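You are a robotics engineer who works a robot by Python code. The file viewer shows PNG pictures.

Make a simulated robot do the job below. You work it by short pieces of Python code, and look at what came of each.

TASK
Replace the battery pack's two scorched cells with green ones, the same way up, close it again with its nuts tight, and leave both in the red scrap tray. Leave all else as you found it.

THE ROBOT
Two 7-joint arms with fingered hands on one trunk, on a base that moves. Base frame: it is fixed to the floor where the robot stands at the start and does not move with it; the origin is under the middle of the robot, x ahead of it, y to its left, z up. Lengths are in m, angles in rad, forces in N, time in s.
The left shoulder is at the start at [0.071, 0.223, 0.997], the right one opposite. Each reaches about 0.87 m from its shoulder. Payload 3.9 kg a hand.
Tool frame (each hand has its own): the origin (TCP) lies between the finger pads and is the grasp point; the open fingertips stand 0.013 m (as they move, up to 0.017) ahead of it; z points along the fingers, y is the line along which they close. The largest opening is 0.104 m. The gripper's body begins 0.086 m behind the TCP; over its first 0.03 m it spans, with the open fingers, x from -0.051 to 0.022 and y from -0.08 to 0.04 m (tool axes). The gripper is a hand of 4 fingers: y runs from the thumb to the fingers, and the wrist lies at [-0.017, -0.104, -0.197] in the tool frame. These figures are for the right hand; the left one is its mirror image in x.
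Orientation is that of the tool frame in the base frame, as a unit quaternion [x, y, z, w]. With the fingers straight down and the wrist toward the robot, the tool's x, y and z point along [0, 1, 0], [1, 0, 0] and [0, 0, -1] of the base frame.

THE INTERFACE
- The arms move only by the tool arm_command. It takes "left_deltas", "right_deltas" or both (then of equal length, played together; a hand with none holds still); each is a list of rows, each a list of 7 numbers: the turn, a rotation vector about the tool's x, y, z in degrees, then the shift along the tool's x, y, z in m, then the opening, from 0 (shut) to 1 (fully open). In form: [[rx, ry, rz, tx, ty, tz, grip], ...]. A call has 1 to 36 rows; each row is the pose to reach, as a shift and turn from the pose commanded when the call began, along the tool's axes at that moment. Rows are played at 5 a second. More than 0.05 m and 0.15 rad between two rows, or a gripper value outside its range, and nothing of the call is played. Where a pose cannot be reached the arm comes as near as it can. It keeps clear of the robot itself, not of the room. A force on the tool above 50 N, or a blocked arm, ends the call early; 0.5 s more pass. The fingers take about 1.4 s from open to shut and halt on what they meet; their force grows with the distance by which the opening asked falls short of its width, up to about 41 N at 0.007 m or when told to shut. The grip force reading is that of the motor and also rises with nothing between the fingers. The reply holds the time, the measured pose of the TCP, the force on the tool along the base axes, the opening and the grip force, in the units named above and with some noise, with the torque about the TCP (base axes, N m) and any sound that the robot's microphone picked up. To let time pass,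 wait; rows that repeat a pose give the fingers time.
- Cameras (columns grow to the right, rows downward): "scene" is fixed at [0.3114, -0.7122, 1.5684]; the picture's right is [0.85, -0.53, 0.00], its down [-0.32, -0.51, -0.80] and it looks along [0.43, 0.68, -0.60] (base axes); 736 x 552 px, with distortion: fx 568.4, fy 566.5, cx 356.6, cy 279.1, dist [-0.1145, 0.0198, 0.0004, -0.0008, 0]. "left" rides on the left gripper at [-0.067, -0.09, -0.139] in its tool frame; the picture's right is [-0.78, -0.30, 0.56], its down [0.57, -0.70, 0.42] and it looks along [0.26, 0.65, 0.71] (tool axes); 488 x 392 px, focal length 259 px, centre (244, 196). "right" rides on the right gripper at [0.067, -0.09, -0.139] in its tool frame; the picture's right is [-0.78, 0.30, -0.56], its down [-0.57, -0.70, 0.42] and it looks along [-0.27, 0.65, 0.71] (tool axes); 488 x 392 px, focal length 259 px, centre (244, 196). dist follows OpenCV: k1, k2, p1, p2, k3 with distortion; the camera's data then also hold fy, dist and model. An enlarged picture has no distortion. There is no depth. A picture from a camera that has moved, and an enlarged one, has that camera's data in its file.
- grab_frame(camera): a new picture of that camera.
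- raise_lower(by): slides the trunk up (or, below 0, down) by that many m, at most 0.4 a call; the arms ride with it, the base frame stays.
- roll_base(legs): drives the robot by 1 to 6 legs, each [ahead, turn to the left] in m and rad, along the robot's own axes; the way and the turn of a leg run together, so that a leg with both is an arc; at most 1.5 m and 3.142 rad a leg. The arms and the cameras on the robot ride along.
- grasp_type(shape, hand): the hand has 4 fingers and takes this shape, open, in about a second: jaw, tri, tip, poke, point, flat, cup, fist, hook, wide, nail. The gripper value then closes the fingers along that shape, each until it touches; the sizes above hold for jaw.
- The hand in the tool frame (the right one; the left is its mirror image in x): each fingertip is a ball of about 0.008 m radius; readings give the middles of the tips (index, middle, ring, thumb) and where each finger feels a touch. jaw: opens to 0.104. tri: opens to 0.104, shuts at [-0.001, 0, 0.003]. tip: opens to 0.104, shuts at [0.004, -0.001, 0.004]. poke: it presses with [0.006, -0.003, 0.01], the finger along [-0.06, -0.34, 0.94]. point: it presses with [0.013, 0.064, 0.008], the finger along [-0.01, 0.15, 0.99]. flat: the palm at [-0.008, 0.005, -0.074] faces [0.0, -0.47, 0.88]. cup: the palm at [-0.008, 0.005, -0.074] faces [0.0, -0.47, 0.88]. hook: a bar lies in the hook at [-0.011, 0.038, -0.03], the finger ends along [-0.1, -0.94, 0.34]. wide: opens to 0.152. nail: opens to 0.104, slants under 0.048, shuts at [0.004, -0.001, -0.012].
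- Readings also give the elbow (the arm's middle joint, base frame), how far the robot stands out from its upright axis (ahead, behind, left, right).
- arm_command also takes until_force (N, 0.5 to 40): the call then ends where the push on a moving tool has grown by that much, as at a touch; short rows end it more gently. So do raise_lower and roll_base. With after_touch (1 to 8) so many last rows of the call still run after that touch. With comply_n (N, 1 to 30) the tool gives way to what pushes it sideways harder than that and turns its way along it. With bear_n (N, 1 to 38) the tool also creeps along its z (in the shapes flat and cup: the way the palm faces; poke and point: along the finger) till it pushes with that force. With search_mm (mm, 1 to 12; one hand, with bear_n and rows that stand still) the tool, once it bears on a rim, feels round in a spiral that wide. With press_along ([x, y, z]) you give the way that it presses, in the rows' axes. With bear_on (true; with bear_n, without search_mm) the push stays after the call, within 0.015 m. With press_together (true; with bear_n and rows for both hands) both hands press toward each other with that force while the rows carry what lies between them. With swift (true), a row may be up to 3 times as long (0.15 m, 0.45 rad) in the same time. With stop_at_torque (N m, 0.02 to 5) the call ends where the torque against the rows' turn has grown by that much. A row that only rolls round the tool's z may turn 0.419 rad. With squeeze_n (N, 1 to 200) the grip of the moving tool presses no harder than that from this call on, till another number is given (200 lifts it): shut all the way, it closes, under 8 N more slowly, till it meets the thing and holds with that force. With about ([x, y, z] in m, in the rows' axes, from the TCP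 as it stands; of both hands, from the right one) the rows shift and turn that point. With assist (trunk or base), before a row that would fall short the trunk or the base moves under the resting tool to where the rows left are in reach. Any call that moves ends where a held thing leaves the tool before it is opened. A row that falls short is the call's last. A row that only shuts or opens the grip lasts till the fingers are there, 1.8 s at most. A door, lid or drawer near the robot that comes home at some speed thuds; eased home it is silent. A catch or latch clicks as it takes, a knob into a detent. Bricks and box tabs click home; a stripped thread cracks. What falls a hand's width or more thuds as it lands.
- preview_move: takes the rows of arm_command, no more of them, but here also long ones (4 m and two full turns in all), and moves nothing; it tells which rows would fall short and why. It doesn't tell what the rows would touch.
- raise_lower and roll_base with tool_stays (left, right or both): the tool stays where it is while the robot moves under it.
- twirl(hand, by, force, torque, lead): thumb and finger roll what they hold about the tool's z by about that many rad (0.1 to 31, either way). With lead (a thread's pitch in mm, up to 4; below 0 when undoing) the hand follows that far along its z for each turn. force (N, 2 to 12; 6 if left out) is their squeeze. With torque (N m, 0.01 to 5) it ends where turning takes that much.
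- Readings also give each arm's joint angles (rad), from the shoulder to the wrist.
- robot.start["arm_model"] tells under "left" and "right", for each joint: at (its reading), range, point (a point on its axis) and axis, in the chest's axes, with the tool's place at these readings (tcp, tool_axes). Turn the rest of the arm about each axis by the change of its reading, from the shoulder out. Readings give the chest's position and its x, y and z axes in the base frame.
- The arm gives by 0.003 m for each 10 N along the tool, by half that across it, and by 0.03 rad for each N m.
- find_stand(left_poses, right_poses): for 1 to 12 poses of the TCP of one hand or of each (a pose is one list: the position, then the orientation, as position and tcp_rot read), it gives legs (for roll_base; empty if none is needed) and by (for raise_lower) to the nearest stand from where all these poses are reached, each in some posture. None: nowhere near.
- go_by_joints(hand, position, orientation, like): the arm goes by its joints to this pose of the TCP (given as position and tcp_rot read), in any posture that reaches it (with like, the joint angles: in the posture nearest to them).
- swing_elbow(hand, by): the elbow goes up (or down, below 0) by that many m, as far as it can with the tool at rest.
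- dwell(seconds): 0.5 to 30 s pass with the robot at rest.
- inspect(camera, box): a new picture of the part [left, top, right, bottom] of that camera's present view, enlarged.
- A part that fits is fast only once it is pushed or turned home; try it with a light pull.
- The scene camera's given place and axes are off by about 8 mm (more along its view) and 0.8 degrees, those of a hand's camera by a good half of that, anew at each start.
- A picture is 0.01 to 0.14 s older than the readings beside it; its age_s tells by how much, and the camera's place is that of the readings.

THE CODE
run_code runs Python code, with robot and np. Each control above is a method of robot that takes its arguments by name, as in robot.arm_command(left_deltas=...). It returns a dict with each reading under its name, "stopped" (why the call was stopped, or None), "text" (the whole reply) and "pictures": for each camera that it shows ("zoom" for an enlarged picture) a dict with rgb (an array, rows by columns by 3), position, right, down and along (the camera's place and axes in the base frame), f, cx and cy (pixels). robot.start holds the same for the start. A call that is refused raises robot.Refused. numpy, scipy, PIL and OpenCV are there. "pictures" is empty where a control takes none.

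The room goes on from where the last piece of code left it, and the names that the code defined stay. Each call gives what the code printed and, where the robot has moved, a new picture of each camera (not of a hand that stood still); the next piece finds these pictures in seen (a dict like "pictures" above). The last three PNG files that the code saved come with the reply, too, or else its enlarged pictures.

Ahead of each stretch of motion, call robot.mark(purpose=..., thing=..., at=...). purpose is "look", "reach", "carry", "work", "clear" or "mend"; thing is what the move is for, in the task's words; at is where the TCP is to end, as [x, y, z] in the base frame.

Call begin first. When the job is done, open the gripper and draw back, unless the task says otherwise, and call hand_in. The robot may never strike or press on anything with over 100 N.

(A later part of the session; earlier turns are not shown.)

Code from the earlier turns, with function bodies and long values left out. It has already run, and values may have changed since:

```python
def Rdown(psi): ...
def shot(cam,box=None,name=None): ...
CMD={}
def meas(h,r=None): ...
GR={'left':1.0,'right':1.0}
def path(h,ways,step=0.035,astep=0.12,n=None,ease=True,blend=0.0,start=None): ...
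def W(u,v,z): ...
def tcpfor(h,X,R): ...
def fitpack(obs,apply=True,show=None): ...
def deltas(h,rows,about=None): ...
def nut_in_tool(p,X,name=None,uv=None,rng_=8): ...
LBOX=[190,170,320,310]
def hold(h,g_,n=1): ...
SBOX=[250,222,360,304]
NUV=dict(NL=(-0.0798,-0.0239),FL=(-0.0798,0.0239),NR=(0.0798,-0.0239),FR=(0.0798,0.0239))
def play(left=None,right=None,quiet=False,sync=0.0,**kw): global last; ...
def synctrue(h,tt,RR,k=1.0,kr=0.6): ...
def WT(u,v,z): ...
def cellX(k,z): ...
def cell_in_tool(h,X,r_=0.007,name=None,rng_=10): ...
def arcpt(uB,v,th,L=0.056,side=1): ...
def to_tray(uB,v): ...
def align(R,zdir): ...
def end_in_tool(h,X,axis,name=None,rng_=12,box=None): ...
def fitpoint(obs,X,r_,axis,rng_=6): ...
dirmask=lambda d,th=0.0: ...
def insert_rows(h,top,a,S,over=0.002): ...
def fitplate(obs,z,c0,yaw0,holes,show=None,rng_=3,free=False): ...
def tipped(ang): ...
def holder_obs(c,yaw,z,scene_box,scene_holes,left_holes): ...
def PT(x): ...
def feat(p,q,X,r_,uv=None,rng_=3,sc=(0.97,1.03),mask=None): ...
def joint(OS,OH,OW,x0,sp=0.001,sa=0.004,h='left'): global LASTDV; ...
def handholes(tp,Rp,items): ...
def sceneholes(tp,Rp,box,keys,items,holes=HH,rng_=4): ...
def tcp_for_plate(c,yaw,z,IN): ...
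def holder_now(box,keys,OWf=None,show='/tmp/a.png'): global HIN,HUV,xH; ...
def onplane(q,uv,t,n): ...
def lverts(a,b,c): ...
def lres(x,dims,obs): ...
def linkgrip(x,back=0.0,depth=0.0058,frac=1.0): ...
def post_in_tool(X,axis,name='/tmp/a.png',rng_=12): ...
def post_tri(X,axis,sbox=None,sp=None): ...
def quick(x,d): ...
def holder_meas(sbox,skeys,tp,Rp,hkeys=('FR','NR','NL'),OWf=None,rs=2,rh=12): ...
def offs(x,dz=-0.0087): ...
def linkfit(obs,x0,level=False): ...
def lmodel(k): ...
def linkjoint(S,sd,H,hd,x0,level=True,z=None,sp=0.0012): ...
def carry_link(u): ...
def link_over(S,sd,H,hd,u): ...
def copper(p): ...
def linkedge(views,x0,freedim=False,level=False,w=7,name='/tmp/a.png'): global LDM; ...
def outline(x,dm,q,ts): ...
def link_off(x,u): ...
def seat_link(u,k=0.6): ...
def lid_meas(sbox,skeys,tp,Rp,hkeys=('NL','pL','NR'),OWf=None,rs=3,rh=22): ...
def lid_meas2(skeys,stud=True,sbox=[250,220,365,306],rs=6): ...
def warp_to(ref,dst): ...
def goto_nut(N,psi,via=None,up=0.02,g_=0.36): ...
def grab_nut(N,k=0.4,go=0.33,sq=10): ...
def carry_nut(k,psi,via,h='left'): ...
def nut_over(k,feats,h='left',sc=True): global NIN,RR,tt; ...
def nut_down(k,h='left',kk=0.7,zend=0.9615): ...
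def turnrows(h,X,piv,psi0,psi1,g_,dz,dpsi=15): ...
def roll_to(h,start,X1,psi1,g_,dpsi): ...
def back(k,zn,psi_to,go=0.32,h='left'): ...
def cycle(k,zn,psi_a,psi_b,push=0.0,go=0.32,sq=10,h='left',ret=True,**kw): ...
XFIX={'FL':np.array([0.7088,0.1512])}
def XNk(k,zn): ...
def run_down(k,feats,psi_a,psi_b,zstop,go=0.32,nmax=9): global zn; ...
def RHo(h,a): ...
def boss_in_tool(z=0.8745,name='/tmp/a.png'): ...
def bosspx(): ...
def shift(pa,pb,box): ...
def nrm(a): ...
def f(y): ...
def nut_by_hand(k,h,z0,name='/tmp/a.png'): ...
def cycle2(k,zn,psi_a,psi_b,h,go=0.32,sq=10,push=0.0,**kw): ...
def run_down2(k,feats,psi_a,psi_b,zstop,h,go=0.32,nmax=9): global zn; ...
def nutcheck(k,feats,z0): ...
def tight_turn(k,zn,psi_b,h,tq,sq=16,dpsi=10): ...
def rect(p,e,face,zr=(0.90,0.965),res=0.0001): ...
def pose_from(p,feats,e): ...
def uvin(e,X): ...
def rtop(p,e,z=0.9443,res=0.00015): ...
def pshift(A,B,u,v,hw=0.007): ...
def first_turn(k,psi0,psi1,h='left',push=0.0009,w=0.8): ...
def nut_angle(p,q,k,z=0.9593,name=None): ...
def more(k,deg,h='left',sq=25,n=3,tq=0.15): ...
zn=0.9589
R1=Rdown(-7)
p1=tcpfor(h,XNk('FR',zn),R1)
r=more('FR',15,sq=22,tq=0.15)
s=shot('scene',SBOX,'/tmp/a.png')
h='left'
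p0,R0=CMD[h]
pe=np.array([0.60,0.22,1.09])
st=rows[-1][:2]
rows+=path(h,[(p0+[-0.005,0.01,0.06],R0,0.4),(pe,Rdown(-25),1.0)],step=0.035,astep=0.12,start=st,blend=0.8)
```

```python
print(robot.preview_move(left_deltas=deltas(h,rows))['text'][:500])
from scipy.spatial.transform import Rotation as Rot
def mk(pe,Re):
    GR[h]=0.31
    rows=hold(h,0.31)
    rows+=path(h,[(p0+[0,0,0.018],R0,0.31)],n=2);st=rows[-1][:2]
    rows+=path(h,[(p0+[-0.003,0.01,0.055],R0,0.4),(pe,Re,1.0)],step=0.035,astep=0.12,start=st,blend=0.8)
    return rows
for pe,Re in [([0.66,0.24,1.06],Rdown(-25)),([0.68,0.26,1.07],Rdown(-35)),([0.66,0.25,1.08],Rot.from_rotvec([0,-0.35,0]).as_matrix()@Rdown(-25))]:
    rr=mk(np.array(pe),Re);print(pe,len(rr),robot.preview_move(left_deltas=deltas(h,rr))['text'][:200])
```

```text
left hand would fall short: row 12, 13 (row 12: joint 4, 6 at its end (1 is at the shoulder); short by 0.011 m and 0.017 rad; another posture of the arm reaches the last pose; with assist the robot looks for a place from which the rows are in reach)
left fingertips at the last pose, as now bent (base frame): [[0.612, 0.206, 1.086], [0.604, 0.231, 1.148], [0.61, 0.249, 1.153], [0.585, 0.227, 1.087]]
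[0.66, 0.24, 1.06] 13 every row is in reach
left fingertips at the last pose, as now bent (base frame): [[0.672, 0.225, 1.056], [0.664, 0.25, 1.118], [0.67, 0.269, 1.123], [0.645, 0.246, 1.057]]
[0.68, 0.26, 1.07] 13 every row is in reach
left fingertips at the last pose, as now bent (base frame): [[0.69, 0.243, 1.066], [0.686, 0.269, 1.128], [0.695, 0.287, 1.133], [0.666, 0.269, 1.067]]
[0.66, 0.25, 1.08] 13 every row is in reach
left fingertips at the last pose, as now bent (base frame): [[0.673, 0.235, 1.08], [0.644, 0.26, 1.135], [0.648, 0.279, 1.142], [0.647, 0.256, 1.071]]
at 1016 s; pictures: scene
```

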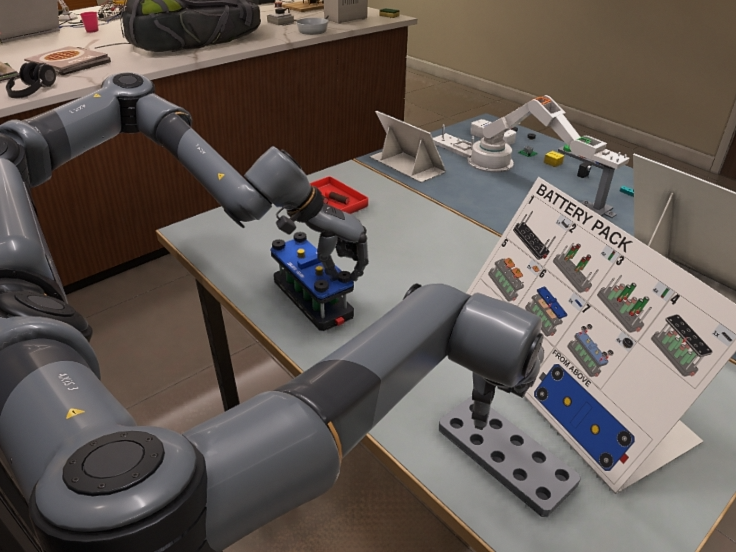

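```python
pe=np.array([0.66,0.28,1.08]);rows=mk(pe,Rot.from_rotvec([0,-0.2,0]).as_matrix()@Rdown(-25))
assert robot.preview_move(left_deltas=deltas(h,rows))['text'].startswith('every')
robot.mark(purpose='clear',thing='battery pack',at=[float(x) for x in pe])
r=play(left=rows,quiet=False)
s=shot('scene',[250,222,370,336],'/tmp/a.png')
x=fitpack([(s,{f:None for f in ['pL','pR','FL','NL','FR','NR']})])
for k in ['NL','FL','NR','FR']:
    print(k,end='');nutcheck(k,['pL','pR','FL','NL','FR','NR'],0.9588)
s=shot('scene',[250,222,370,336],'/tmp/f1.png');s=shot('scene',[285,165,385,235],'/tmp/f2.png');s=shot('scene',[420,170,730,530],'/tmp/f3.png')
```

```text
left err mm [ 0.2 -2.  -1.1] deg [-0.05 -0.16 -0.37]
left [0.6602 0.278  1.0789] F [0.2, 0.3, 0.0] T [-0.01, 0.0, 0.0] w 0.1 gf 0.0 q [1.103, 2.124, -1.094, 2.513, 1.428, -0.538, 0.504]
stopped: None t 1020.6
pack [0.711  0.0732 1.3463] moved mm [-0.  -0.1] deg -0.06 res [-0.1  0.   0.4 -0.1 -0.1 -0.1  0.1  0.1 -0.2 -0.1 -0.1  0.1]
NLpack [0.7111 0.0733 1.3612] moved mm [0.1 0. ] deg 0.01 res [-0.1  0.   0.4 -0.1 -0.1 -0.1  0.1  0.1 -0.2 -0.  -0.1  0.1]
   nut top z 0.9588 side off mm 0.06 r 3.27
FLpack [0.7111 0.0733 1.3591] moved mm [ 0. -0.] deg -0.00 res [-0.1  0.   0.4 -0.1 -0.1 -0.1  0.1  0.1 -0.2 -0.  -0.1  0.1]
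   nut top z 0.9589 side off mm 0.07 r 3.23
NRpack [0.7111 0.0733 1.3611] moved mm [ 0. -0.] deg 0.00 res [-0.1  0.   0.4 -0.1 -0.1 -0.1  0.1  0.1 -0.2 -0.  -0.1  0.1]
   nut top z 0.9587 side off mm 0.15 r 3.27
FRpack [0.7111 0.0733 1.3598] moved mm [-0.  0.] deg -0.00 res [-0.1  0.   0.4 -0.1 -0.1 -0.1  0.1  0.1 -0.2 -0.  -0.1  0.1]
   nut top z 0.9589 side off mm 0.17 r 3.26
at 1021 s; pictures: scene, left, f1.png, f2.png, f3.png
```

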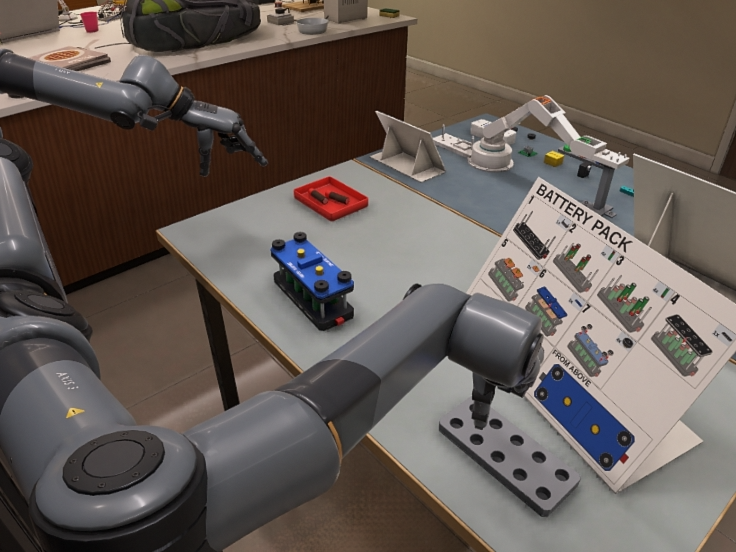

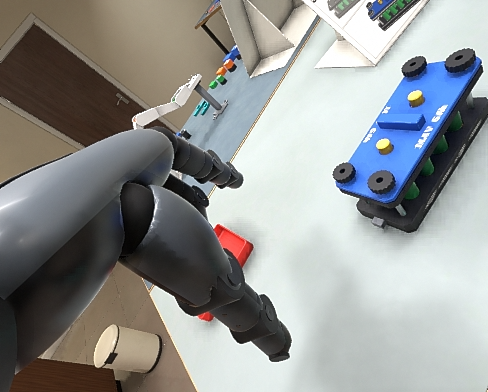

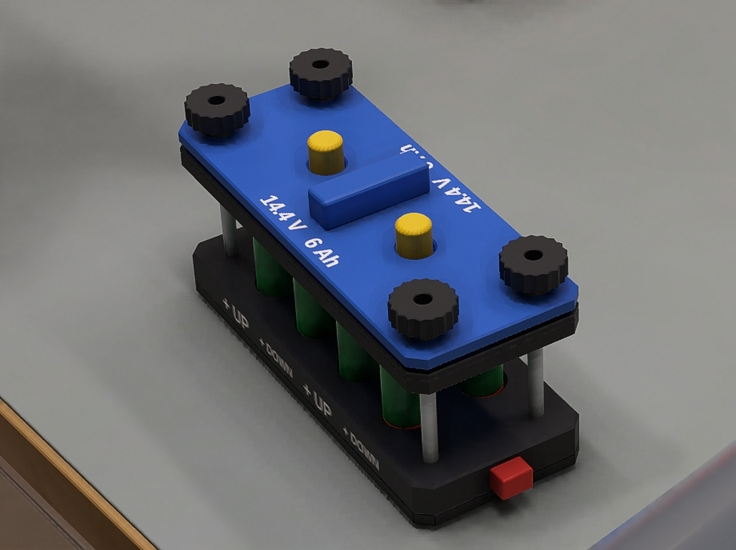

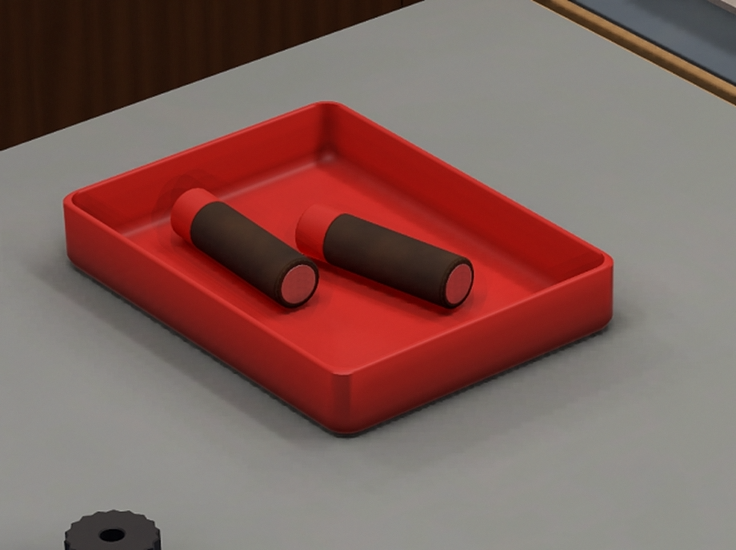

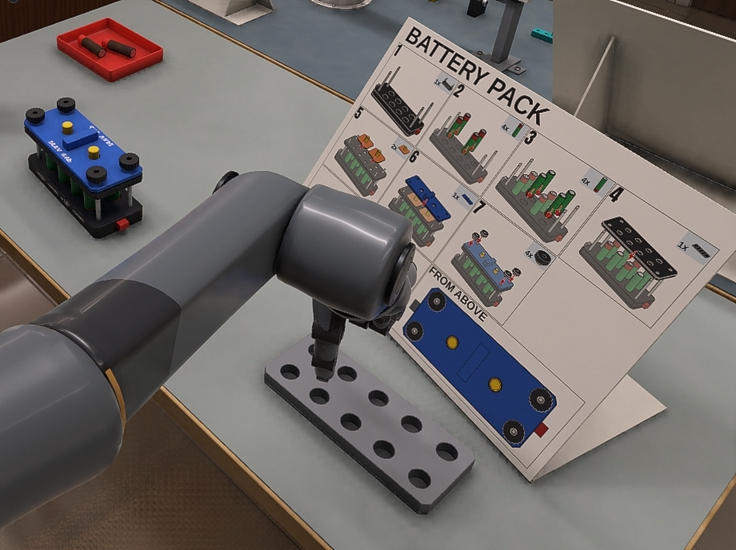

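```python
from PIL import Image
a=robot.start['pictures']['scene']['rgb'];b=robot.grab_frame(camera='scene')['pictures']['scene']['rgb']
Image.fromarray(np.hstack([a,b]).astype(np.uint8)).save('/tmp/cmp.png')
Image.fromarray(((a.astype(float)+b)/2).astype(np.uint8)[150:552,150:736]).resize((1172,804),Image.LANCZOS).save('/tmp/blend.png')
print(meas('left')[0],meas('right')[0])
```

```text
[0.6602 0.278  1.0789] [ 0.7283 -0.3875  0.9972]
at 1021 s; pictures: cmp.png, blend.png
```

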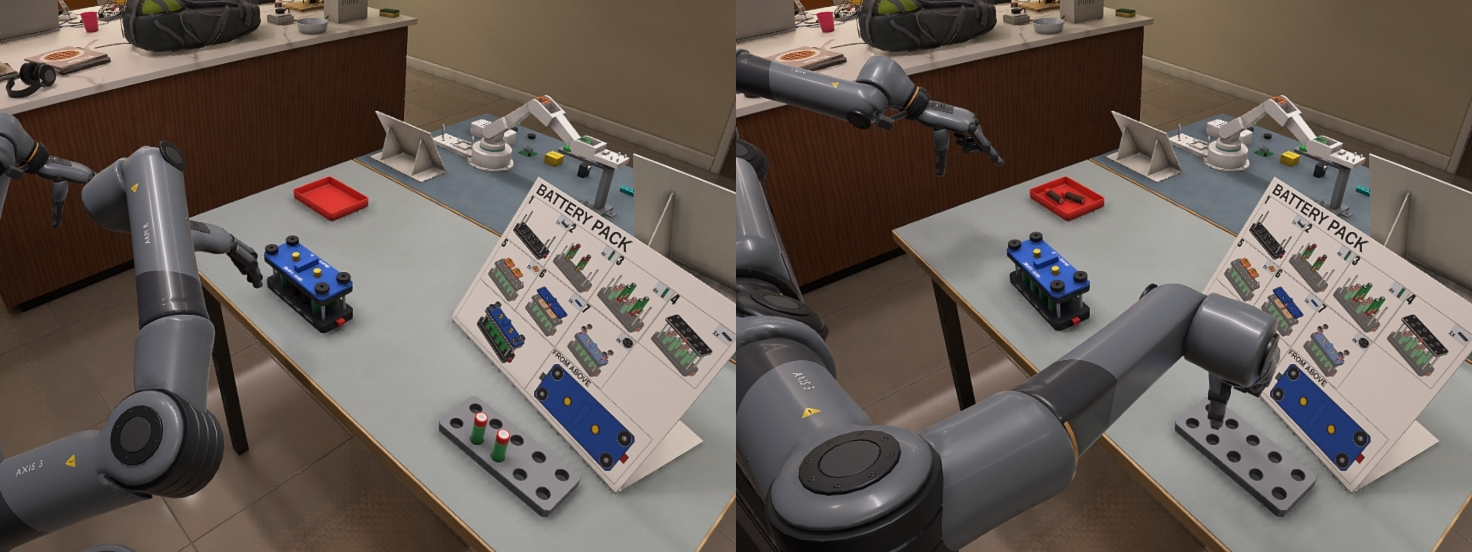

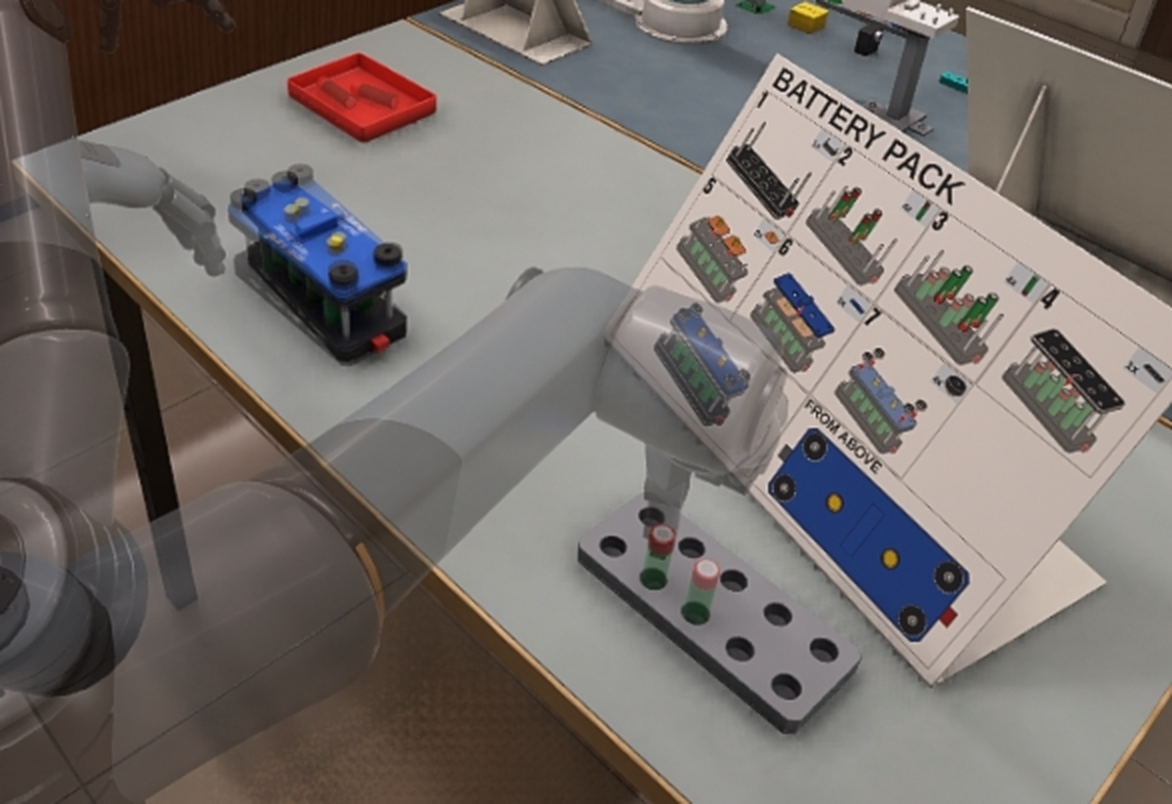

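Request:
hand_in()

```text
Handed in.
```

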